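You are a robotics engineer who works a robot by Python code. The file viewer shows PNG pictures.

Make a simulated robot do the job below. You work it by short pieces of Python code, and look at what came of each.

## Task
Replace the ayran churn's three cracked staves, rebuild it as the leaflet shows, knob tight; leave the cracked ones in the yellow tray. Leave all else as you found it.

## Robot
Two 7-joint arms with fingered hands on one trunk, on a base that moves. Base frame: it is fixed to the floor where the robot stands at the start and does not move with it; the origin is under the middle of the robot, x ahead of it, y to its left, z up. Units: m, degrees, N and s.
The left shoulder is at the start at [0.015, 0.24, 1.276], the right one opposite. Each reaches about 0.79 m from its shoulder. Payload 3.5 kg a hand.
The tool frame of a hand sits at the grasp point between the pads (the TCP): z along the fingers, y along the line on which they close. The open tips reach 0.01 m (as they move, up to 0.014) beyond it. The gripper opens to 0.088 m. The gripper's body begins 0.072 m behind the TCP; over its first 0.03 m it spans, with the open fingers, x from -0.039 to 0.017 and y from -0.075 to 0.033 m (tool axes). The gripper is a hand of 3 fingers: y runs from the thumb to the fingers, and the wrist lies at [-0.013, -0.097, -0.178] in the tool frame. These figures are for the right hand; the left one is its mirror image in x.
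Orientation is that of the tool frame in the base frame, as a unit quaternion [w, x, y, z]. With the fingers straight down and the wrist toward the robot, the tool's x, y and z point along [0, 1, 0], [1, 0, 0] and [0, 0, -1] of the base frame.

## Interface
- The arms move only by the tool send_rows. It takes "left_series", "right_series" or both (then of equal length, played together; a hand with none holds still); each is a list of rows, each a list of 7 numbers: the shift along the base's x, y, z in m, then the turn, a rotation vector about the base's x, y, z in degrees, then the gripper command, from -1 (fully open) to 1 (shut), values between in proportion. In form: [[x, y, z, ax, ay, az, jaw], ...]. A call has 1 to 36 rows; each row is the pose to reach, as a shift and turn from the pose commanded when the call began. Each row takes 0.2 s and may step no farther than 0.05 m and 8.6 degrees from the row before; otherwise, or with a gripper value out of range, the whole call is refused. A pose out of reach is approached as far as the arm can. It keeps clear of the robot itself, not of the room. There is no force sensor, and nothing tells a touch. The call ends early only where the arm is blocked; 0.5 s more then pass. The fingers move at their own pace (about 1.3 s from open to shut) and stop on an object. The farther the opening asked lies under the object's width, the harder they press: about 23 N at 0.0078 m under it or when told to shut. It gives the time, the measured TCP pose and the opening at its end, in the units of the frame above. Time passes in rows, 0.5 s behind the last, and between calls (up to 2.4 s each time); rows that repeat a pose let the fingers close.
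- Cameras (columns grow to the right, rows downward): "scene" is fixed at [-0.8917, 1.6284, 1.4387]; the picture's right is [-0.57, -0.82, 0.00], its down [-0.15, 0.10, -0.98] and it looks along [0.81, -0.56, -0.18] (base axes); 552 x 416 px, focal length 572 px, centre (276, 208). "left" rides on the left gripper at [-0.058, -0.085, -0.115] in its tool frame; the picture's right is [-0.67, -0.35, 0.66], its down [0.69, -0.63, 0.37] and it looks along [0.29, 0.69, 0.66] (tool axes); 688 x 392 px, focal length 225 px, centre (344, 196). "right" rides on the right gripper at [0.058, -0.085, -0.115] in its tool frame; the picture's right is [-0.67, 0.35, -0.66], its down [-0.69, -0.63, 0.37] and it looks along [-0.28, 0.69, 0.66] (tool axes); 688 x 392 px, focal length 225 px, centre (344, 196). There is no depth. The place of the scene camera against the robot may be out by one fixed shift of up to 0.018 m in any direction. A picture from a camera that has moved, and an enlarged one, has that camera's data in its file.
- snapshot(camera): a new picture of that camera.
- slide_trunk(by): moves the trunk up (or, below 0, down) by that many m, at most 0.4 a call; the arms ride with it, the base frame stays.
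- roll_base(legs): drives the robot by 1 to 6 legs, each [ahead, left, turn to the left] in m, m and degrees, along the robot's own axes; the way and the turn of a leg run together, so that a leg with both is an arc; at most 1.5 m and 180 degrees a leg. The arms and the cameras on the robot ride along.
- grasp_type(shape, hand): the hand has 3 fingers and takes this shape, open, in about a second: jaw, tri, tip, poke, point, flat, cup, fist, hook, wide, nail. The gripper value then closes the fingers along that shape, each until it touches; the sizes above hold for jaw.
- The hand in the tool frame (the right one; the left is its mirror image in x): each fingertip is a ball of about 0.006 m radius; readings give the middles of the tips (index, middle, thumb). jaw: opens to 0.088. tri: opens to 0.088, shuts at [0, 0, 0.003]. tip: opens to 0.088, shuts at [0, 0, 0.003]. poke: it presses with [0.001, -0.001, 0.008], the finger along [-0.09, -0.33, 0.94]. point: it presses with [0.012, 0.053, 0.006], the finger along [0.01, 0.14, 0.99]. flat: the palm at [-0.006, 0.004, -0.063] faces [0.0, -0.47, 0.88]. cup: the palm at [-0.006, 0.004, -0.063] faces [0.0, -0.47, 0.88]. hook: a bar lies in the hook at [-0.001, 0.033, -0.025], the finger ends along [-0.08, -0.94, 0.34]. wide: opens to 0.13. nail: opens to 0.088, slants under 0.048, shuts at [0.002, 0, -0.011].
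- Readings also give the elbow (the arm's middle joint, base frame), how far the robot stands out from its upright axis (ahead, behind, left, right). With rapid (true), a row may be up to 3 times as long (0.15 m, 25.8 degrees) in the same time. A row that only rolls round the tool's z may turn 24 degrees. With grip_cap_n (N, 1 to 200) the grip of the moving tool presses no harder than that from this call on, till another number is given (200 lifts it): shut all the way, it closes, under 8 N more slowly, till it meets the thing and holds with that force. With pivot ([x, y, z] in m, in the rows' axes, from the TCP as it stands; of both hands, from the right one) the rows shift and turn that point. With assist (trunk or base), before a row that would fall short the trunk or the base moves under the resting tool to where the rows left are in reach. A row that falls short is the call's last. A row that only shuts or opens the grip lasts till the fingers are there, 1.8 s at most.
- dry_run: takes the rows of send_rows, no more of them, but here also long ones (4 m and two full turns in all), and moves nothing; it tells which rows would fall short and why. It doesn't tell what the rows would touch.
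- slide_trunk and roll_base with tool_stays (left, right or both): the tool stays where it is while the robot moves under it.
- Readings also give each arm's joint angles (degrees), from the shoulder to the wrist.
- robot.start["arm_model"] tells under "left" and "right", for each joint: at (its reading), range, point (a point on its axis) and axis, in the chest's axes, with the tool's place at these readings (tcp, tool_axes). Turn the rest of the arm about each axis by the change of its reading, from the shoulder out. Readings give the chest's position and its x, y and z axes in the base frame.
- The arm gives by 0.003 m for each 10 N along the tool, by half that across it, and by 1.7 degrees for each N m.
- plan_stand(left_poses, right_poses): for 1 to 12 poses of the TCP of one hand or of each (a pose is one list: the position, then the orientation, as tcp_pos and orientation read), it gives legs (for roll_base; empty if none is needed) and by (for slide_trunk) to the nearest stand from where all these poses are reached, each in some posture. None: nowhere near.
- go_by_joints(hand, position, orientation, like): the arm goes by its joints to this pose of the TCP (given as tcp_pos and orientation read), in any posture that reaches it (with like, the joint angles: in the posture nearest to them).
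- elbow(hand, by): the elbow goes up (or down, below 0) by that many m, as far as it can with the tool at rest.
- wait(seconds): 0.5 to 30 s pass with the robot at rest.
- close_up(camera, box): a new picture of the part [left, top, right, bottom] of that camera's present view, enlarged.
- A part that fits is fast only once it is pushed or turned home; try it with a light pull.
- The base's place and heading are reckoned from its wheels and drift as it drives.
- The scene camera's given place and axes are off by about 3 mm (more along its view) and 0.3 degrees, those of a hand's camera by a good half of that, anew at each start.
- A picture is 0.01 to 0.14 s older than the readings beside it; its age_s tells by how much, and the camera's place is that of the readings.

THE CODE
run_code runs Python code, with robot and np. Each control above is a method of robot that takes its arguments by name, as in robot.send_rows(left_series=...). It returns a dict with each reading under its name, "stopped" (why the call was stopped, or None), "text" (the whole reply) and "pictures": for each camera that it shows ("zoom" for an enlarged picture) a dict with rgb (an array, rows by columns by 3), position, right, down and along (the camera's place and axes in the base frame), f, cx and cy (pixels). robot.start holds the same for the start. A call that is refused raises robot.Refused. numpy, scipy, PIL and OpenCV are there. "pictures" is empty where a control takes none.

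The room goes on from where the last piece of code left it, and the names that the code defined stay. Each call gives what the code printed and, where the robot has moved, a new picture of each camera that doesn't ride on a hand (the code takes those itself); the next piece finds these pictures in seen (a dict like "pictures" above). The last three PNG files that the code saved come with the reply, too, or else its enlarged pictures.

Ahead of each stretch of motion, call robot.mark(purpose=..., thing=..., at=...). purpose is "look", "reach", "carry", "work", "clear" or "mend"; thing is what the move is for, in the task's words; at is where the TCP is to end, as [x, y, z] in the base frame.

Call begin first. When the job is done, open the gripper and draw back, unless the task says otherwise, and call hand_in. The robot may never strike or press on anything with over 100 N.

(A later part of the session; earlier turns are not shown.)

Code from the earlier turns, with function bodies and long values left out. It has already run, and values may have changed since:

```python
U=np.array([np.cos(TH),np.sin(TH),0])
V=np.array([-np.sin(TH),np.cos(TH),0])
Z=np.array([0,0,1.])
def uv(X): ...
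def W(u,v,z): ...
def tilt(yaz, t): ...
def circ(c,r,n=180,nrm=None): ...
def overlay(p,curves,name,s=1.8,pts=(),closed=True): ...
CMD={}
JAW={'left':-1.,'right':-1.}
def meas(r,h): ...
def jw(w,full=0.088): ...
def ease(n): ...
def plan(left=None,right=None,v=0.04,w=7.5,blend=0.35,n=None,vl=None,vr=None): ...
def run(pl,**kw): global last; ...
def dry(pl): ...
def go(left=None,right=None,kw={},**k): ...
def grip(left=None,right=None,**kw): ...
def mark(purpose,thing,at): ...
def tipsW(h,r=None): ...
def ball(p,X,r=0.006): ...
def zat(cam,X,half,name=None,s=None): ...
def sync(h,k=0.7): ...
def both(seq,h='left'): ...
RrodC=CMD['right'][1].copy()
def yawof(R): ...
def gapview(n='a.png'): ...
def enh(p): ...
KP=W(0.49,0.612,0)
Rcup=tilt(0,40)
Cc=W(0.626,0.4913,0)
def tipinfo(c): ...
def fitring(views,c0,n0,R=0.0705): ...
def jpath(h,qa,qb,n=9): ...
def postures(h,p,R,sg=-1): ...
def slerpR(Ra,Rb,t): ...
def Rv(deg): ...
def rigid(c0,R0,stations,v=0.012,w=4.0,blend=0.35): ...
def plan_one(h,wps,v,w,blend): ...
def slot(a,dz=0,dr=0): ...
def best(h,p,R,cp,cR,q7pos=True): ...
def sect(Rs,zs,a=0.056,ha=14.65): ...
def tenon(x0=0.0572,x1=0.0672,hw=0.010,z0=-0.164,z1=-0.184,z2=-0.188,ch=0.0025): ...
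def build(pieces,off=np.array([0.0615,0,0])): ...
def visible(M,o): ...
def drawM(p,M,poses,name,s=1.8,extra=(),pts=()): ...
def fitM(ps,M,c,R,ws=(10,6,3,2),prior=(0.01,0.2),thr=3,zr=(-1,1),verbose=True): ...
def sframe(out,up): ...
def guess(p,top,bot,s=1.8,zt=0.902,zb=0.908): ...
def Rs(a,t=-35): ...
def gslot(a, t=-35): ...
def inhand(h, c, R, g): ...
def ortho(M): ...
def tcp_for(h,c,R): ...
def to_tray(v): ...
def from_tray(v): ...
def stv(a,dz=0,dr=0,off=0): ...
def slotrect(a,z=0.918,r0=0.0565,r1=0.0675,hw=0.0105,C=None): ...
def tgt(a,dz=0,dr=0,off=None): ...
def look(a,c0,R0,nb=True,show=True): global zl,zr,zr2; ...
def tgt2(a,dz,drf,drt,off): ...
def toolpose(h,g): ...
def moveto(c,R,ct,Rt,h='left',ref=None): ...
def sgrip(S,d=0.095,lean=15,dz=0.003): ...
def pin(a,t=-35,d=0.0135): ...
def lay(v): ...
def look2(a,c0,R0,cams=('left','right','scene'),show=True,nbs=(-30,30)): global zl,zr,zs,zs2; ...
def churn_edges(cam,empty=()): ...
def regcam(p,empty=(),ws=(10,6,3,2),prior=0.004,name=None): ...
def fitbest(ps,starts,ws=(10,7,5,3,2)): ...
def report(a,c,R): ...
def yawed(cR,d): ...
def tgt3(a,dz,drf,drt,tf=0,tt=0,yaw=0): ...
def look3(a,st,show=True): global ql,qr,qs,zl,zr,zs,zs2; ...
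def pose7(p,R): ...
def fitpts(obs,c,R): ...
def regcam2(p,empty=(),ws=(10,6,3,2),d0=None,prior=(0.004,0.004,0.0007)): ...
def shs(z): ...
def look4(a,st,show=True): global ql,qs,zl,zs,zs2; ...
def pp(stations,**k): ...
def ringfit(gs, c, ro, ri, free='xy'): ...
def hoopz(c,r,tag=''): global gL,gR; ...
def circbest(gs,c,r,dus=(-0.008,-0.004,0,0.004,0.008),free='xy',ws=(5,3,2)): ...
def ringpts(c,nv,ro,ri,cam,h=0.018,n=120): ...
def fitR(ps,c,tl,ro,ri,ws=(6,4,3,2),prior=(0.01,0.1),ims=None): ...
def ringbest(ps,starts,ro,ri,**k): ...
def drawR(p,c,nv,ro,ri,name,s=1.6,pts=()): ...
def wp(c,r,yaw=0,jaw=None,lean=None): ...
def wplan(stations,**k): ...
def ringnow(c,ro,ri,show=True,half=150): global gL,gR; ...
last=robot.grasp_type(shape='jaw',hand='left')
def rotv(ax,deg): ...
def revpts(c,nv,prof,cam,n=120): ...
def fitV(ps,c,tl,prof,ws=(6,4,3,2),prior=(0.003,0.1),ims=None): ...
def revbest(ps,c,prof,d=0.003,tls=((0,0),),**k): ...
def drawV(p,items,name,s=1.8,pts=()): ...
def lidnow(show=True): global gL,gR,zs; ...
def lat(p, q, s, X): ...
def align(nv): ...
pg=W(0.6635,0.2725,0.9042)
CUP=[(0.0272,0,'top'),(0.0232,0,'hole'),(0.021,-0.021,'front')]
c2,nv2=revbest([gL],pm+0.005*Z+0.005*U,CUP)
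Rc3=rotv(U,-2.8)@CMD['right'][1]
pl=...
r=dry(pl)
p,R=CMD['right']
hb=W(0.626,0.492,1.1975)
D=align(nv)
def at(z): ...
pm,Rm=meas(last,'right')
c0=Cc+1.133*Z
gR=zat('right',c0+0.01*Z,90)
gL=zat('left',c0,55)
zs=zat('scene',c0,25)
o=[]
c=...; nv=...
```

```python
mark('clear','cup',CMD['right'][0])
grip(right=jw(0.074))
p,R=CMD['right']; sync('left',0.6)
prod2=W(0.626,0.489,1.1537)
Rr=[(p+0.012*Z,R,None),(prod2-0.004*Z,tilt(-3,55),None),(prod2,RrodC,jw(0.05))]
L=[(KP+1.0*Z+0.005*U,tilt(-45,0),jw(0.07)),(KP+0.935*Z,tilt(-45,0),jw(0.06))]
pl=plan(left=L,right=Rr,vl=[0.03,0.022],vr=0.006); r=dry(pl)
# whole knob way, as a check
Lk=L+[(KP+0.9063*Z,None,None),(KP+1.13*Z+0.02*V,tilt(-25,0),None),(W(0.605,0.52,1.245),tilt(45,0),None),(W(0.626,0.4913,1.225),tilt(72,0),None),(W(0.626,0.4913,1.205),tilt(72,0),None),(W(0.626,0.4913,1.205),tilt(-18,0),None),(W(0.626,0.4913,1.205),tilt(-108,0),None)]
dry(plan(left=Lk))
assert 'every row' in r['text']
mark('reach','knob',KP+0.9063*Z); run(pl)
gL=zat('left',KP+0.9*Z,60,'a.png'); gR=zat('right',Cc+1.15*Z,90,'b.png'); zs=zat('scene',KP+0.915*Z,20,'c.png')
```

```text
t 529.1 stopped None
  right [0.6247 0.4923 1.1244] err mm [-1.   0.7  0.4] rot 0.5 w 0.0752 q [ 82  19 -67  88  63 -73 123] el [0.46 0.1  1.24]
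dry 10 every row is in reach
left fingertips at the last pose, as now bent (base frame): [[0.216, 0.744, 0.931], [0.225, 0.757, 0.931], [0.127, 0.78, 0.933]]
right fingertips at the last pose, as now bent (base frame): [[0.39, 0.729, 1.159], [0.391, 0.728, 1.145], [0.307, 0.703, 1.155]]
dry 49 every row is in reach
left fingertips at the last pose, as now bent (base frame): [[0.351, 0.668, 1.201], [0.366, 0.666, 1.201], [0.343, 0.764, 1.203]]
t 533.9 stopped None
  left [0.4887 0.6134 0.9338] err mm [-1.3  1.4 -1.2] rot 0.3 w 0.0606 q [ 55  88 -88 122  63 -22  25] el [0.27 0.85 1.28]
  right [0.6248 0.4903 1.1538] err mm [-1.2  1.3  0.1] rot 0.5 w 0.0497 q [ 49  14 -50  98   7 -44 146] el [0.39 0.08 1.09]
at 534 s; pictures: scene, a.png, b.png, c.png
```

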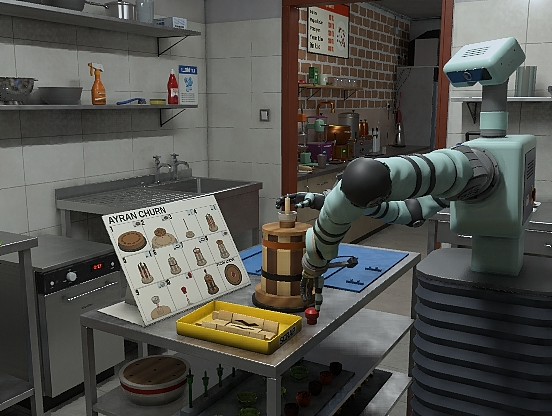

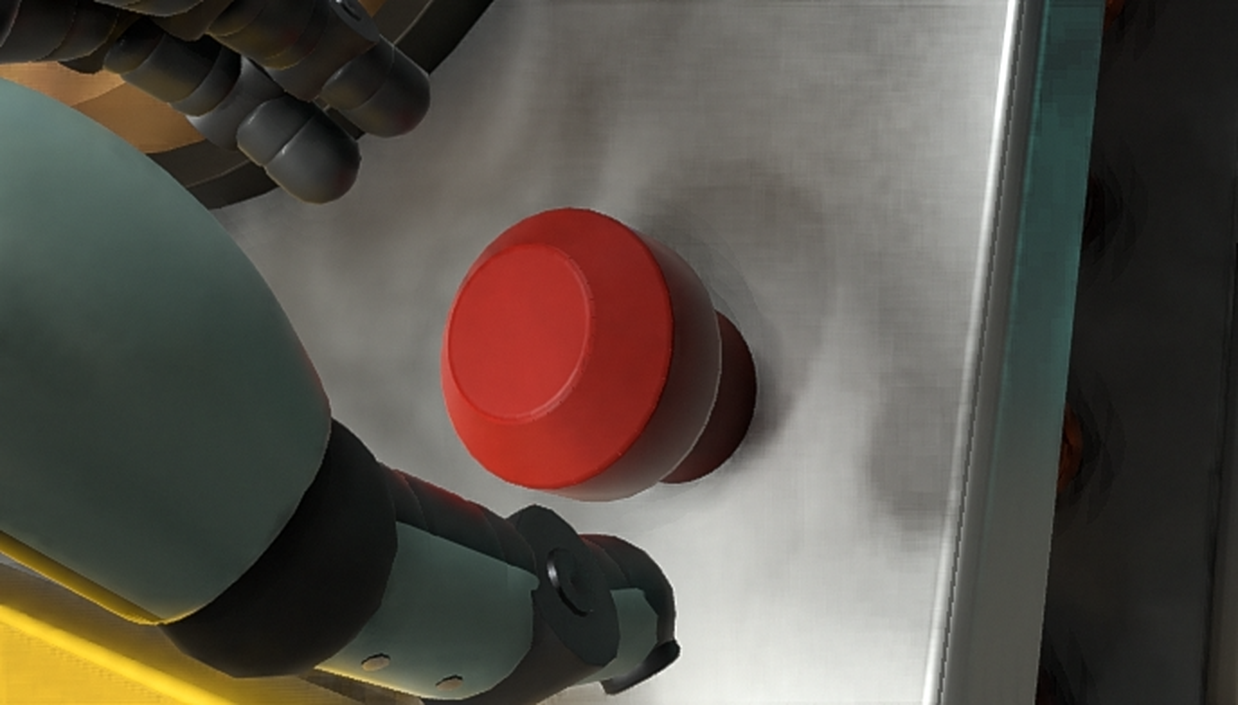

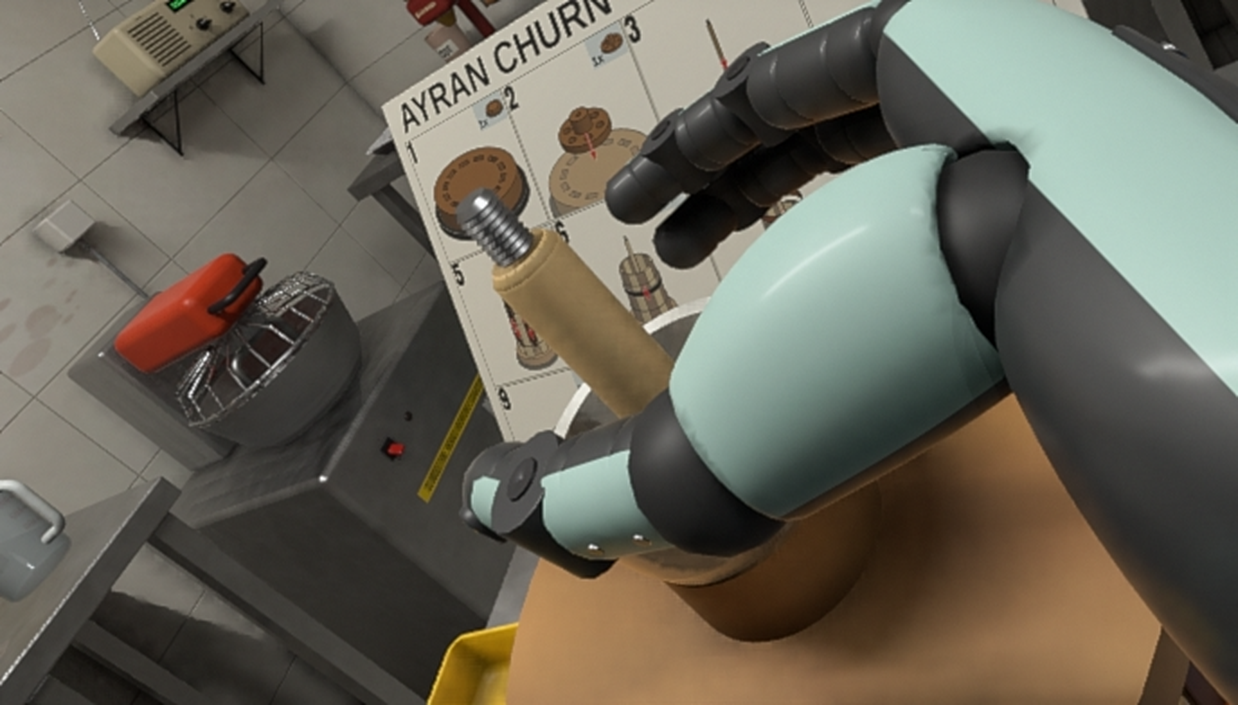

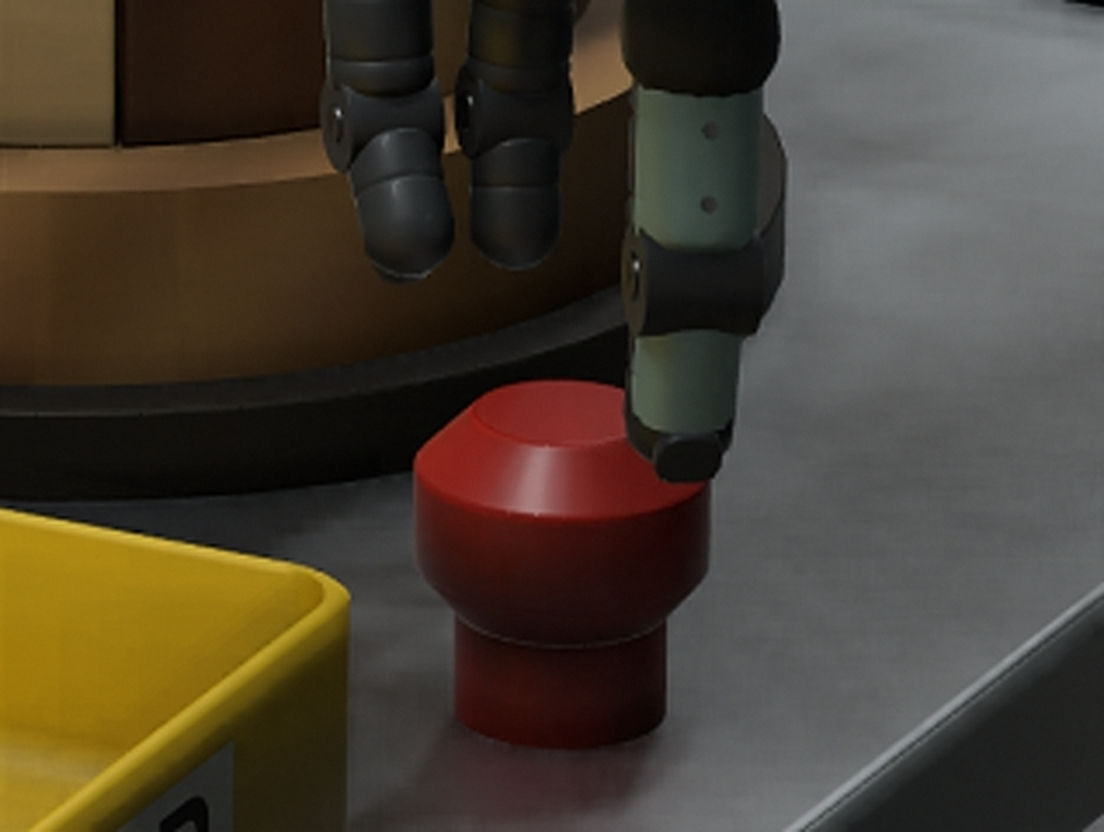

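```python
KNOB=[(0.0129,0,'bot'),(0.018,0.0315,'top'),(0.011,0.0387,'top'),(0.018,0.0202,'front')]
c,nv=revbest([gL],KP+0.882*Z,KNOB,prior=(0.002,0.005)); drawV(gL,[(c,nv,KNOB)],'a.png',pts=tipsW('left'))
S=shs(zs); c2,nv2=revbest([S],KP+0.882*Z,KNOB,prior=(0.0005,0.005),d=0.002); drawV(S,[(c2,nv2,KNOB)],'b.png',2,pts=tipsW('left'))
print([uv(t) for t in tipsW('left')],[uv(t) for t in tipsW('right')])
z=zat('scene',Cc+1.15*Z,25); overlay(shs(z),[ball(shs(z),t) for t in tipsW('right')]+[circ(Cc+1.172*Z,0.007),circ(Cc+1.133*Z,0.0272),circ(Cc+1.0925*Z,0.0703)],'c.png',2)
```

```text
at [0.4939 0.6132 0.8791] normal [-0.001 -0.     1.   ] inl 90/107
  at [0.4916 0.6095 0.8791] normal [-0.003 -0.003  1.   ] inl 58/85
[array([0.51 , 0.585, 0.93 ]), array([0.5199, 0.5955, 0.9306]), array([0.4625, 0.6384, 0.931 ])] [array([0.6547, 0.488 , 1.1583]), array([0.6552, 0.4866, 1.1439]), array([0.5935, 0.4992, 1.1537])]
at 534 s; pictures: a.png, b.png, c.png
```

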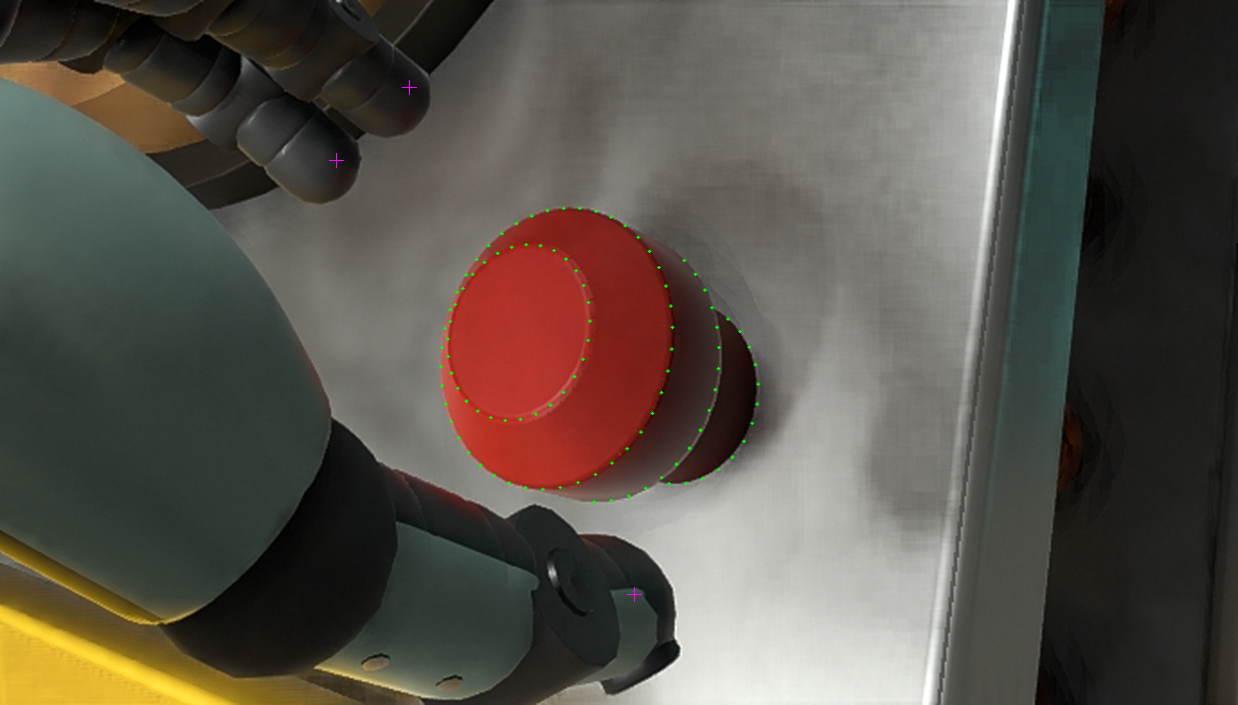

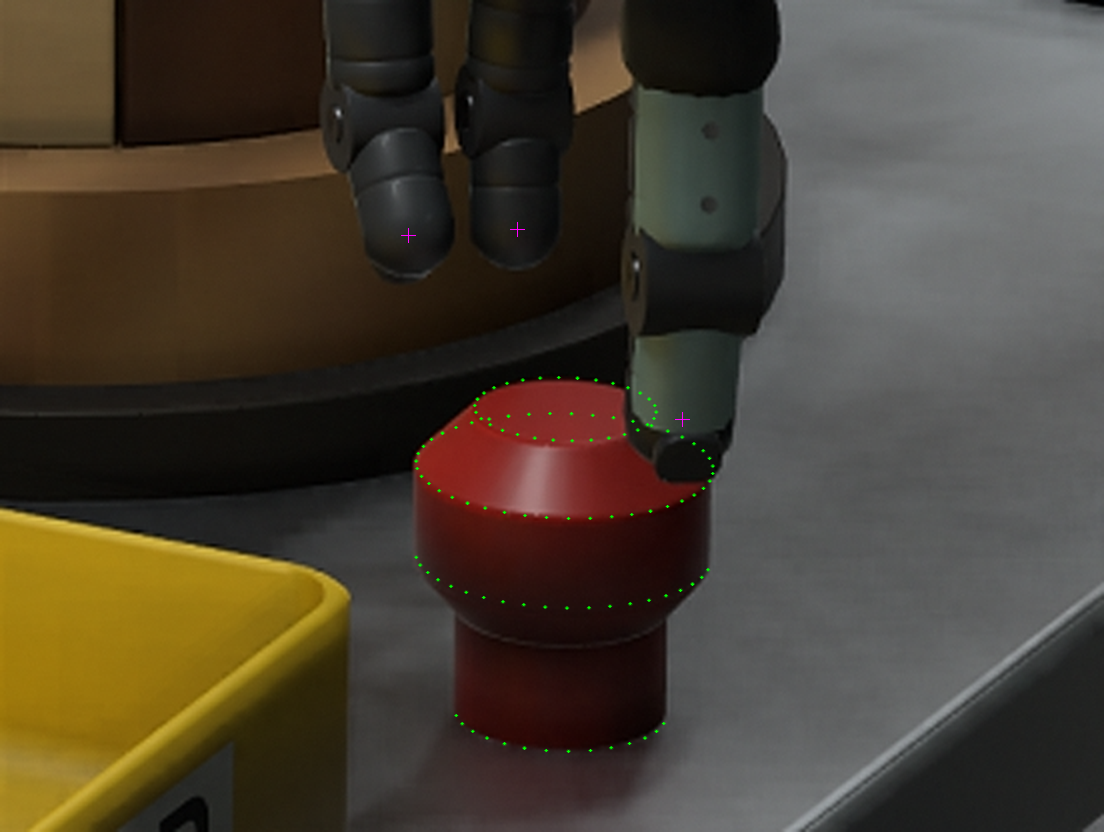

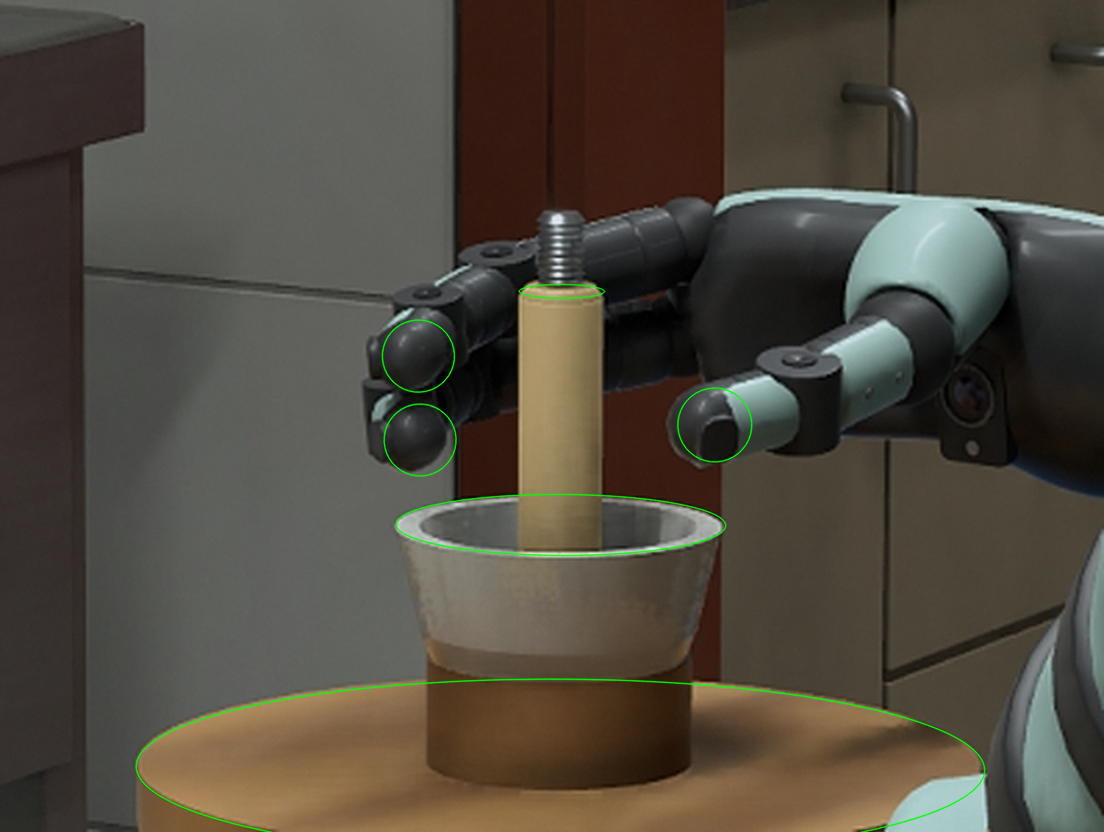

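```python
sync('left',0.7); sync('right',0.7)
pk_=W(0.4908,0.6106,0.9102); prodC=W(0.6258,0.4887,1.1537)
mark('reach','knob',pk_)
go(left=[(pk_+0.01*Z,tilt(-45,0),jw(0.054)),(pk_,tilt(-45,0),jw(0.05))],right=[(prodC,RrodC,jw(0.028))],vl=0.008)
grip(left=1.0,right=1.0,grip_cap_n=200)
print(last['left_fingertips'],last['right_fingertips'],[uv(t) for t in tipsW('left')],[uv(t) for t in tipsW('right')])
gL=zat('left',KP+0.9*Z,60,'a.png'); gR=zat('right',Cc+1.15*Z,70,'b.png'); zs=zat('scene',KP+0.915*Z,20,'c.png')
```

```text
t 535.4 stopped None
  left [0.4905 0.6094 0.9111] err mm [-0.3 -1.2  0.9] rot 0.3 w 0.0506 q [ 51  84 -87 119  59 -21  27] el [0.27 0.85 1.26]
  right [0.6258 0.4886 1.1549] err mm [ 0.  -0.1  1.2] rot 0.2 w 0.0277 q [ 49  14 -50  98   7 -42 146] el [0.39 0.08 1.09]
t 536.7 stopped None
  left [0.4905 0.6097 0.911 ] err mm [-0.3 -0.9  0.8] rot 0.3 w 0.0292 q [ 51  84 -87 119  59 -21  27] el [0.27 0.85 1.26]
  right [0.6259 0.4887 1.1547] err mm [0.1 0.  1. ] rot 0.1 w 0.0086 q [ 49  14 -50  98   7 -43 146] el [0.39 0.08 1.09]
[[-0.0049, 0.019, 0.0026], [0.0089, 0.0185, 0.0036], [-0.0006, -0.0222, 0.0014]] [[0.0035, 0.009, 0.0033], [-0.009, 0.0087, 0.0032], [-0.0009, -0.0119, 0.0016]] [array([0.5005, 0.5928, 0.9083]), array([0.5099, 0.6029, 0.9073]), array([0.4744, 0.625 , 0.9097])] [array([0.6354, 0.4907, 1.1578]), array([0.6348, 0.4894, 1.1454]), array([0.6144, 0.4923, 1.1536])]
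at 537 s; pictures: scene, a.png, b.png, c.png
```

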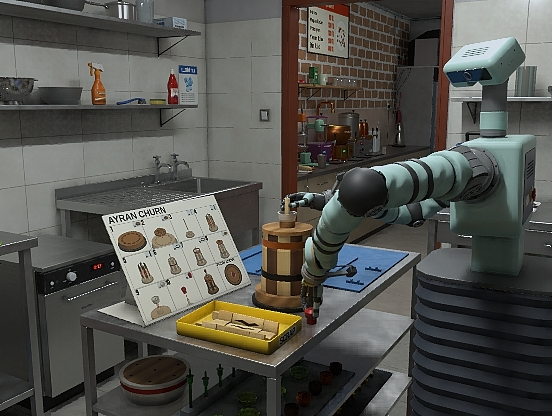

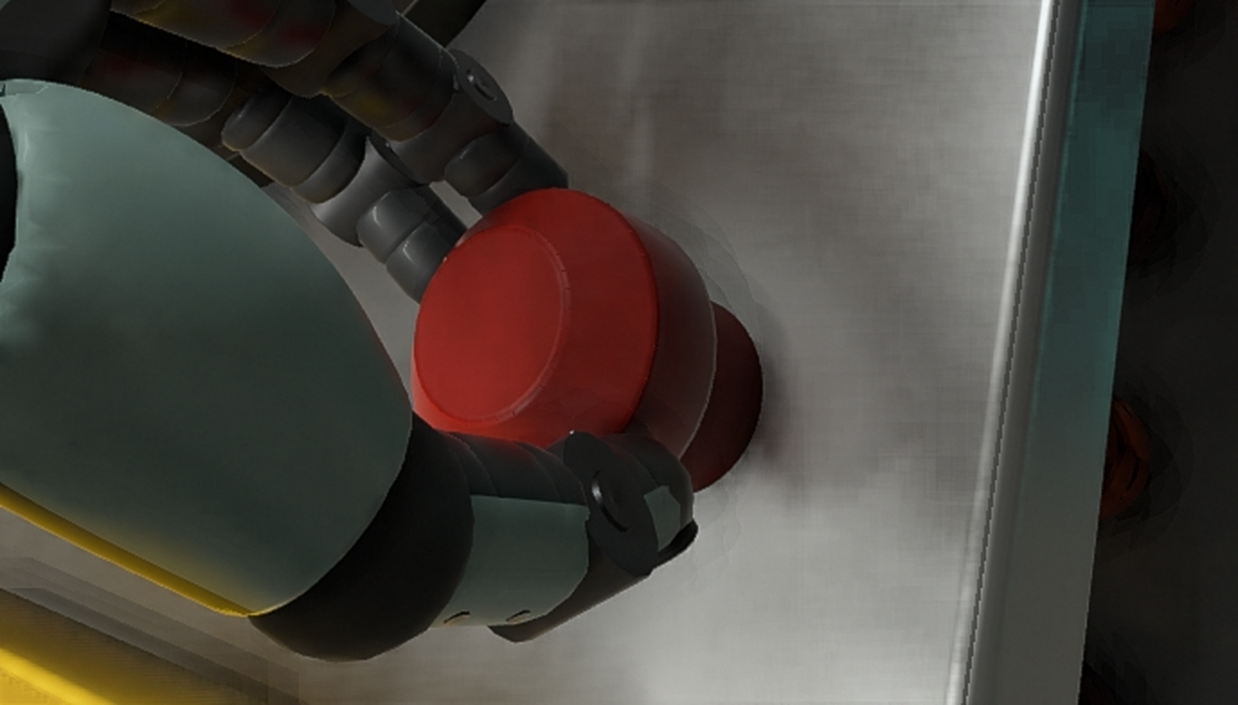

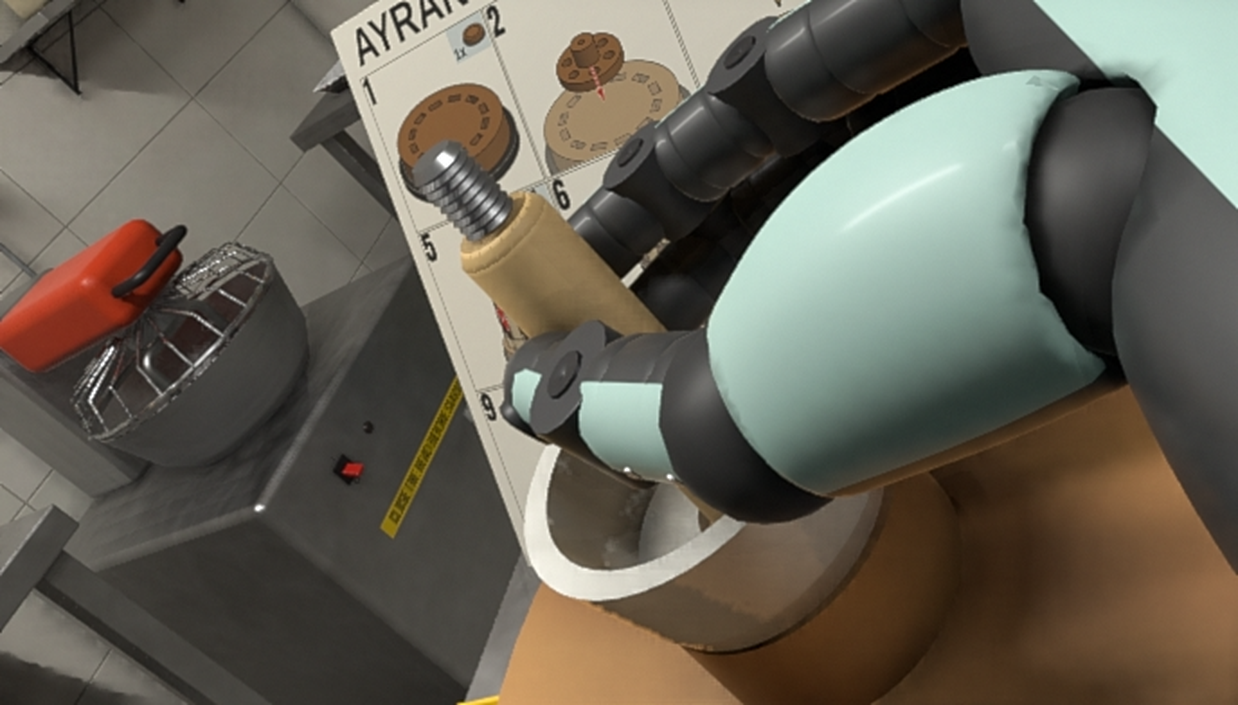

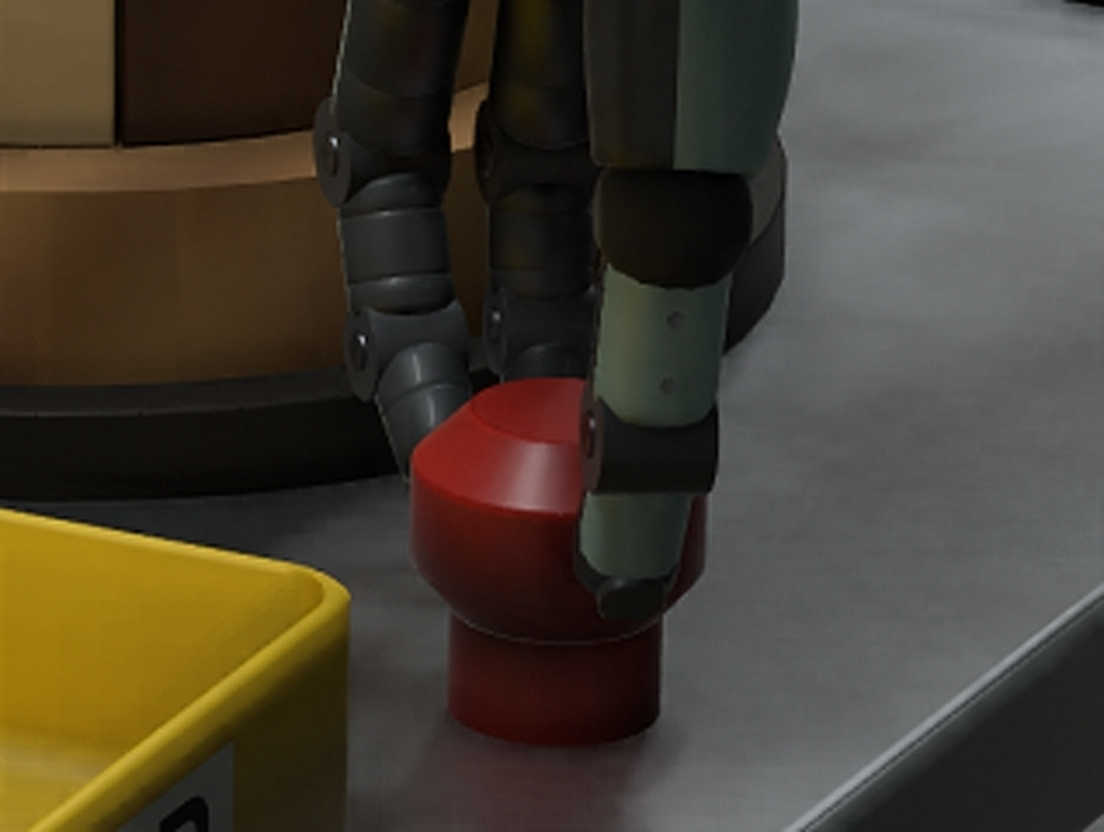

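```python
p=CMD['left'][0]
L=[(p+0.05*Z,None,None),(KP+1.13*Z+0.015*V,tilt(-25,0),None),(W(0.595,0.53,1.25),tilt(45,0),None),(W(0.626,0.4913,1.232),tilt(68,0),None),(W(0.626,0.4913,1.221),tilt(72,0),None)]
pl=plan(left=L,v=[0.02,0.04,0.035,0.02,0.008]); r=dry(pl)
assert 'every row' in r['text']
for a in pl['left'][-12:]: print(uv(a[0]),round(yawof(a[1])))
mark('carry','knob',L[-1][0]); run(both(pl['left']))
print(last['left_fingertips'],last['right_fingertips'])
def knobnow(show=True):
    global gL,gR,zs
    pm,Rm=meas(last,'left'); c0=pm-0.029*Z
    gR=zat('right',c0+0.005*Z,55); gL=zat('left',c0+0.005*Z,60); zs=zat('scene',c0+0.003*Z,18); o=[]
    for p_,n,pr in ((gR,'a.png',0.002),(gL,'b.png',0.002),(shs(zs),'c.png',0.0005)):
        c,nv=revbest([p_],c0,KNOB,d=0.002,prior=(pr,0.1)); o.append((c,nv))
        if show: drawV(p_,[(c,nv,KNOB)],n,2 if n=='c.png' else 1.8)
    return o
o=knobnow()
```

```text
dry 22 every row is in reach
left fingertips at the last pose, as now bent (base frame): [[0.353, 0.733, 1.218], [0.339, 0.731, 1.218], [0.354, 0.692, 1.219]]
[0.53   0.5901 1.1757] 2
[0.5409 0.5799 1.1882] 9
[0.5519 0.5698 1.2007] 16
[0.5628 0.5597 1.2132] 24
[0.5738 0.5496 1.2258] 31
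[0.5847 0.5395 1.2382] 38
[0.5953 0.5287 1.2452] 45
[0.6055 0.5169 1.2439] 53
[0.6153 0.5047 1.2382] 60
[0.6243 0.4934 1.2323] 67
[0.626  0.4913 1.2249] 71
[0.626  0.4913 1.221 ] 72
t 542.2 stopped None
  left [0.6262 0.4892 1.2207] err mm [ 0.2 -2.1 -0.3] rot 0.5 w 0.0241 q [ 126   42 -112   88  141 -117  170] el [0.4  0.61 1.47]
  right [0.6263 0.4886 1.1549] err mm [ 0.5 -0.1  1.2] rot 0.3 w 0.0075 q [ 49  14 -50  97   7 -42 146] el [0.38 0.07 1.09]
[[-0.0055, 0.0186, 0.0033], [0.0094, 0.0195, 0.0031], [0.0005, -0.0208, 0.0022]] [[0.0034, 0.0091, 0.0023], [-0.0077, 0.0091, 0.0032], [0.0005, -0.0108, 0.0012]]
  at [0.6269 0.4917 1.1931] normal [ 0.008 -0.025  1.   ] inl 43/61
  at [0.6236 0.4888 1.1935] normal [0.014 0.03  0.999] inl 60/88
  at [0.6328 0.4751 1.188 ] normal [ 0.014 -0.005  1.   ] inl 60/85
at 542 s; pictures: scene, a.png, b.png, c.png
```

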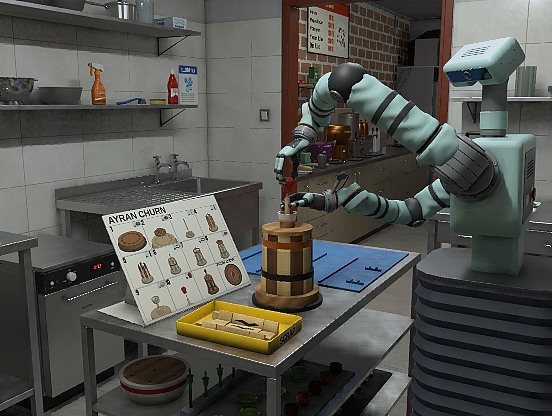

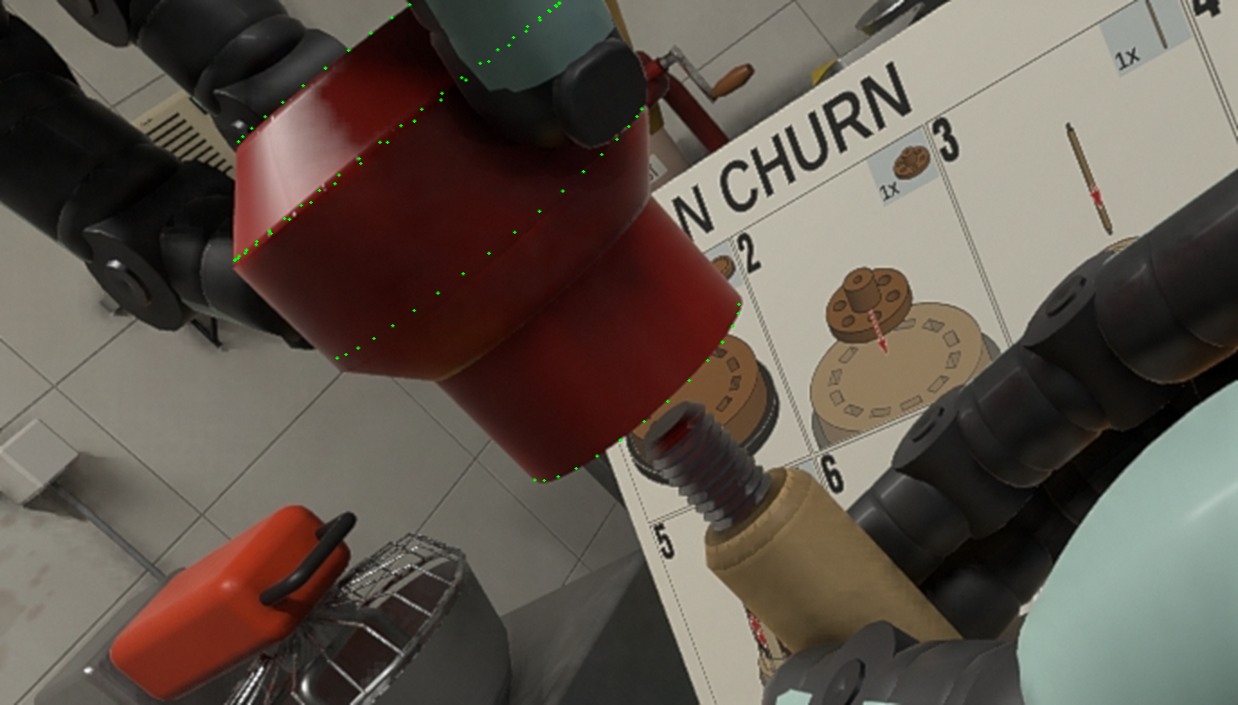

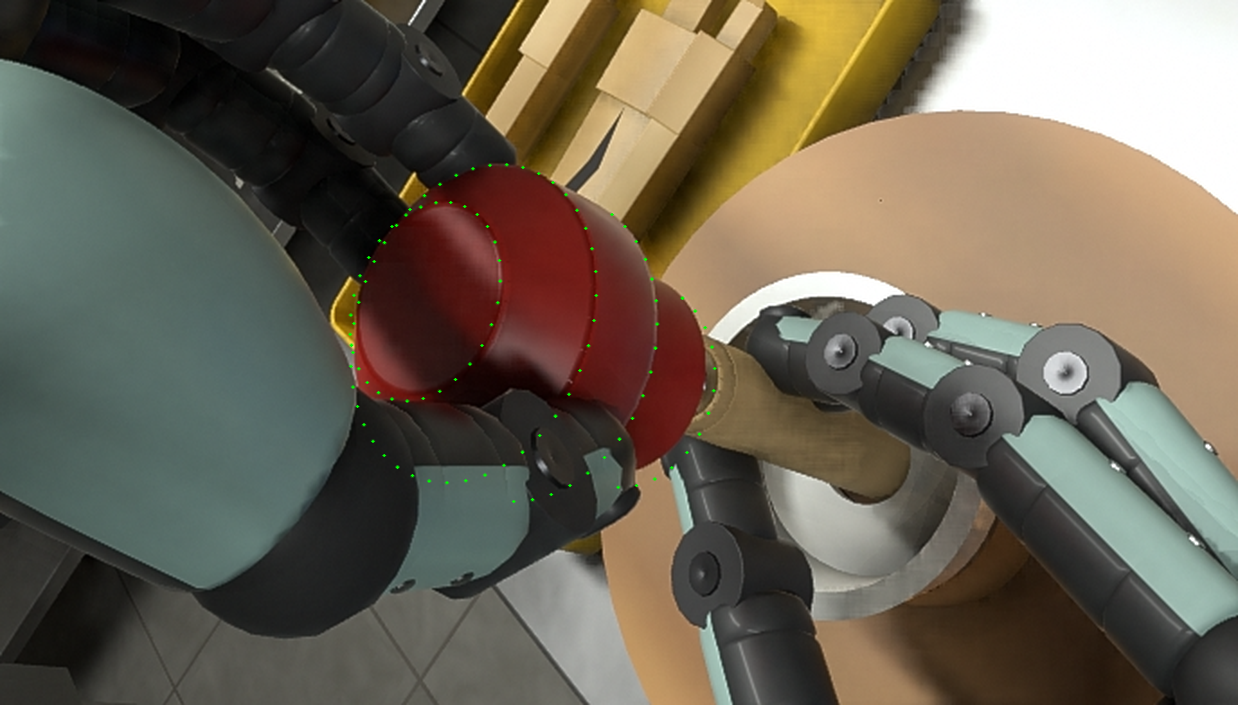

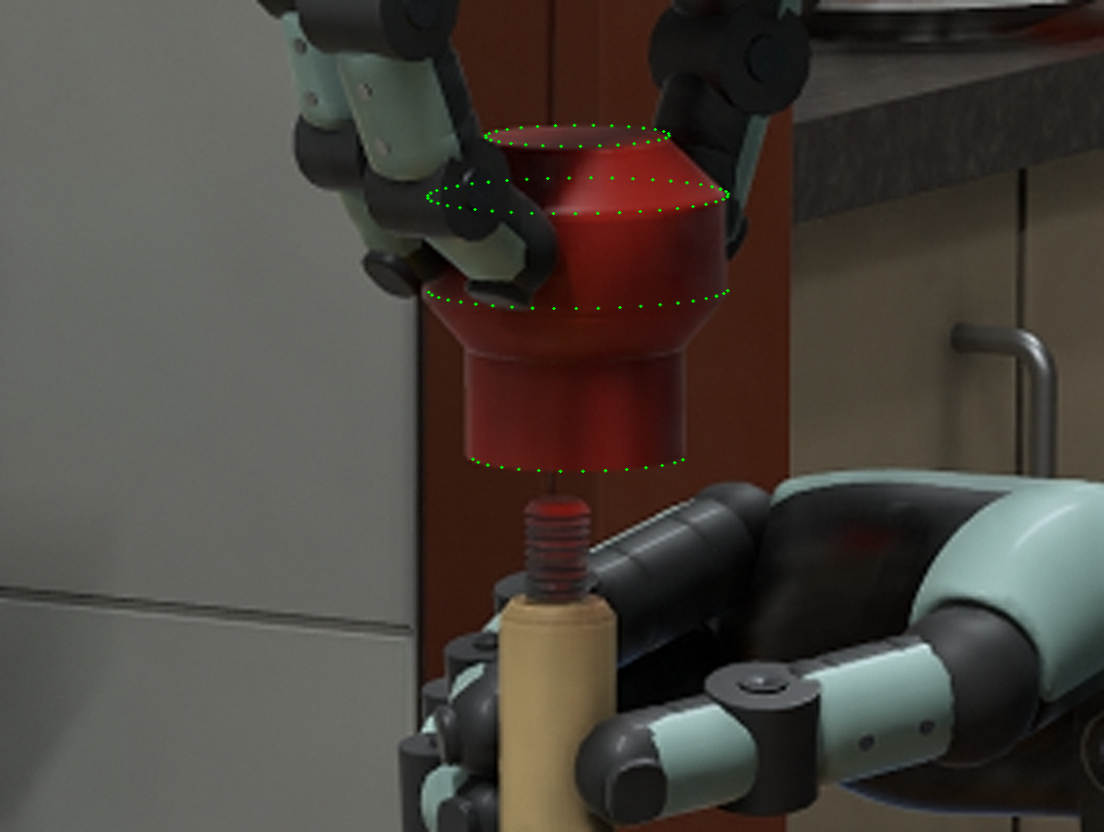

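```python
p,R=CMD['left']; pm,Rm=meas(last,'left')
kb=p+W(-0.0005,0,-0.031); nv=W(0.012,-0.023,1.0); nv/=np.linalg.norm(nv); D=align(nv)
p1=kb+W(0.0016,0.0015,-0.0045)+D@(p-kb)
mark('carry','knob',p1)
run(both(plan(left=[(p1,D@R,None)],v=0.003)['left']))
gR=zat('right',Cc+1.19*Z,55,'a.png'); zs=zat('scene',Cc+1.19*Z,18,'c.png')
print(last['left_fingertips'],last['right_fingertips'])
```

```text
t 543.0 stopped None
  left [0.6264 0.4914 1.2165] err mm [-0.8 -2.2  0. ] rot 0.4 w 0.0241 q [ 127   42 -115   89  140 -112  167] el [0.4  0.61 1.48]
  right [0.6261 0.4885 1.1548] err mm [ 0.3 -0.2  1.1] rot 0.3 w 0.0075 q [ 49  14 -50  97   7 -43 146] el [0.39 0.08 1.08]
[[-0.0055, 0.0186, 0.0033], [0.0094, 0.0195, 0.0031], [0.0005, -0.0208, 0.0022]] [[0.0034, 0.0091, 0.0023], [-0.0077, 0.0091, 0.0032], [0.0005, -0.0108, 0.0012]]
at 543 s; pictures: scene, a.png, c.png
```

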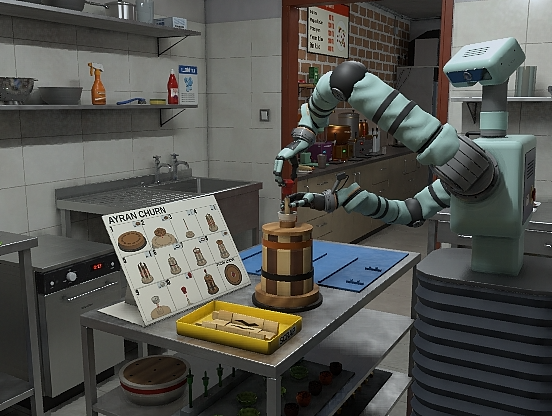

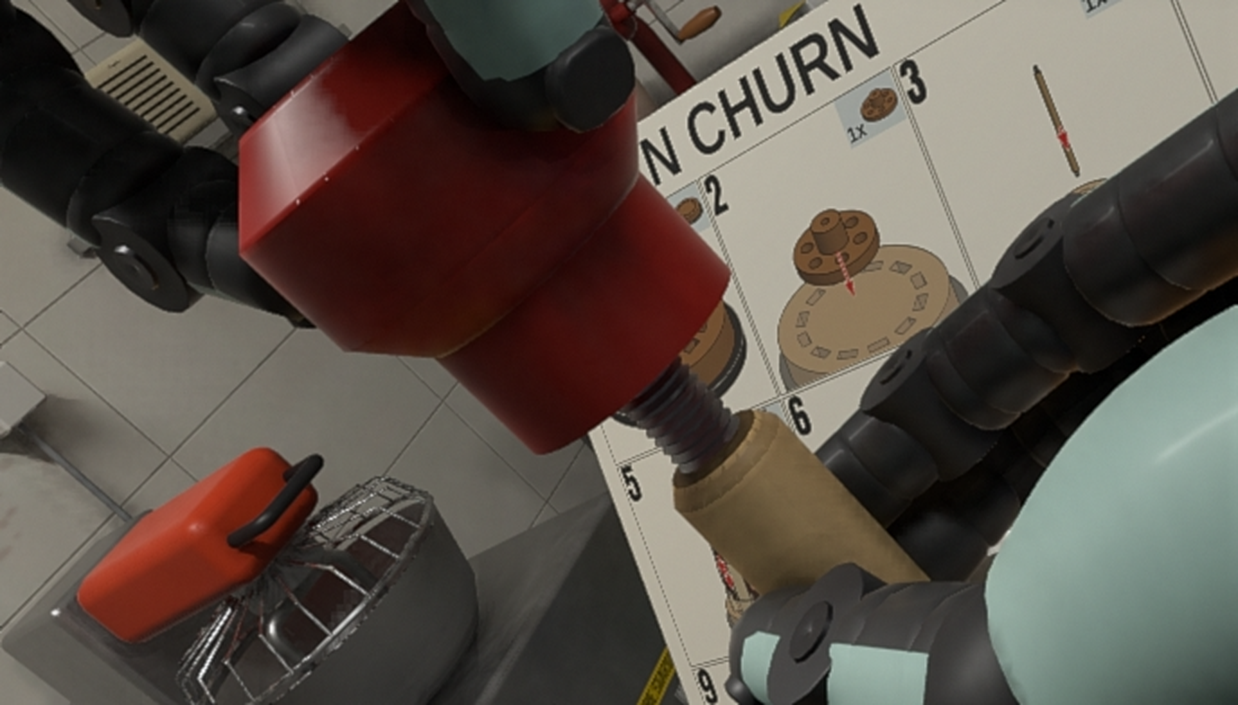

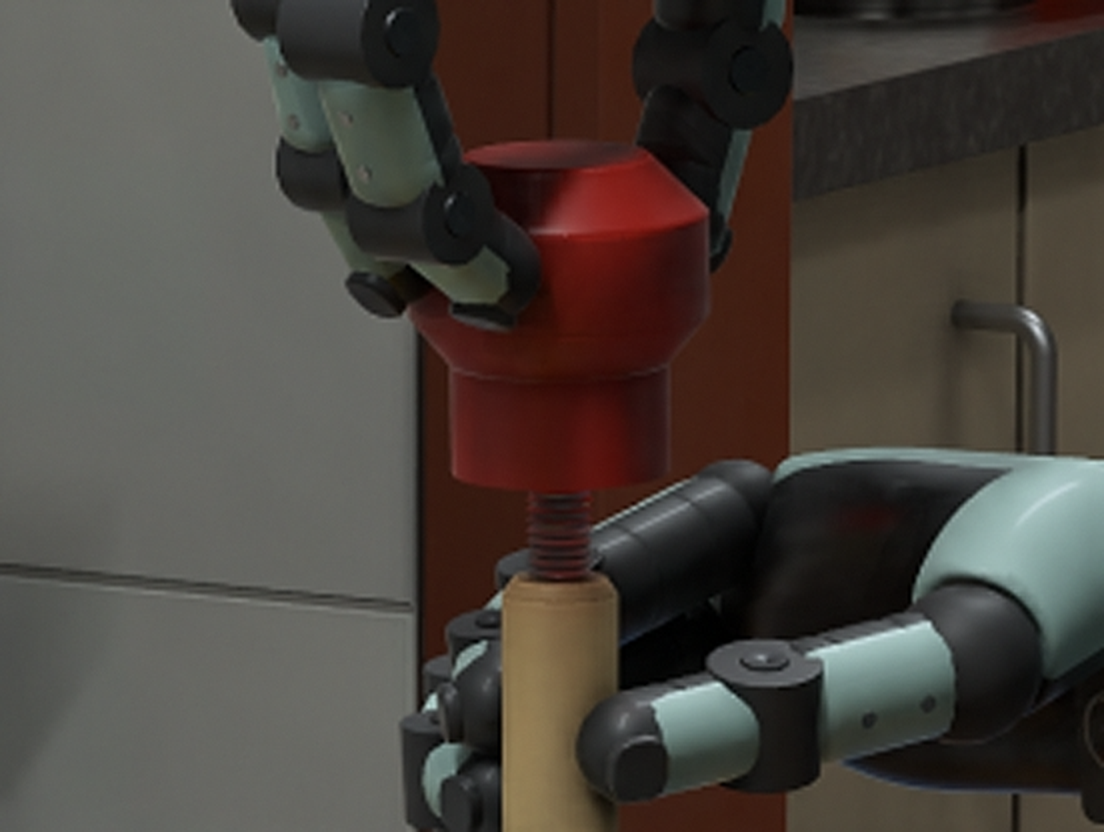

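```python
p,R=CMD['left']
mark('carry','knob',p-0.0082*Z)
run(both(plan(left=[(p-0.0082*Z,None,None)],v=0.003)['left']))
gR=zat('right',Cc+1.18*Z,55,'b.png'); z5=gapview(); zs=zat('scene',Cc+1.19*Z,18,'c.png')
print(last['left_fingertips'],last['right_fingertips'])
def turn(deg,dz,step=8,axis=None,n=None):
    # turn the left hand about the upright axis through 'axis' (default: its own TCP), sinking by dz
    p,R=CMD['left']; a=p if axis is None else axis; n=n or int(np.ceil(abs(deg)/step))+1
    return [(a+rotv(Z,deg*k)@(p-a)+dz*k*Z,rotv(Z,deg*k)@R,JAW['left']) for k in ease(n)]
r=dry({'left':turn(-178,-0.0008,step=14)})
```

```text
t 544.2 stopped None
  left [0.6275 0.4922 1.2096] err mm [ 0.2 -1.3  1.3] rot 0.1 w 0.024 q [ 126   42 -115   89  138 -111  168] el [0.4  0.61 1.47]
  right [0.6266 0.4869 1.1538] err mm [ 0.8 -1.8  0.1] rot 0.3 w 0.0075 q [ 49  14 -50  97   7 -43 146] el [0.39 0.08 1.08]
[[-0.0055, 0.0186, 0.0033], [0.0094, 0.0195, 0.0031], [0.0005, -0.0208, 0.0022]] [[0.0034, 0.0091, 0.0023], [-0.0077, 0.0091, 0.0032], [0.0005, -0.0108, 0.0012]]
dry 14 every row is in reach
left fingertips at the last pose, as now bent (base frame): [[0.348, 0.697, 1.205], [0.364, 0.699, 1.204], [0.347, 0.737, 1.206]]
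at 544 s; pictures: scene, b.png, a.png, c.png
```

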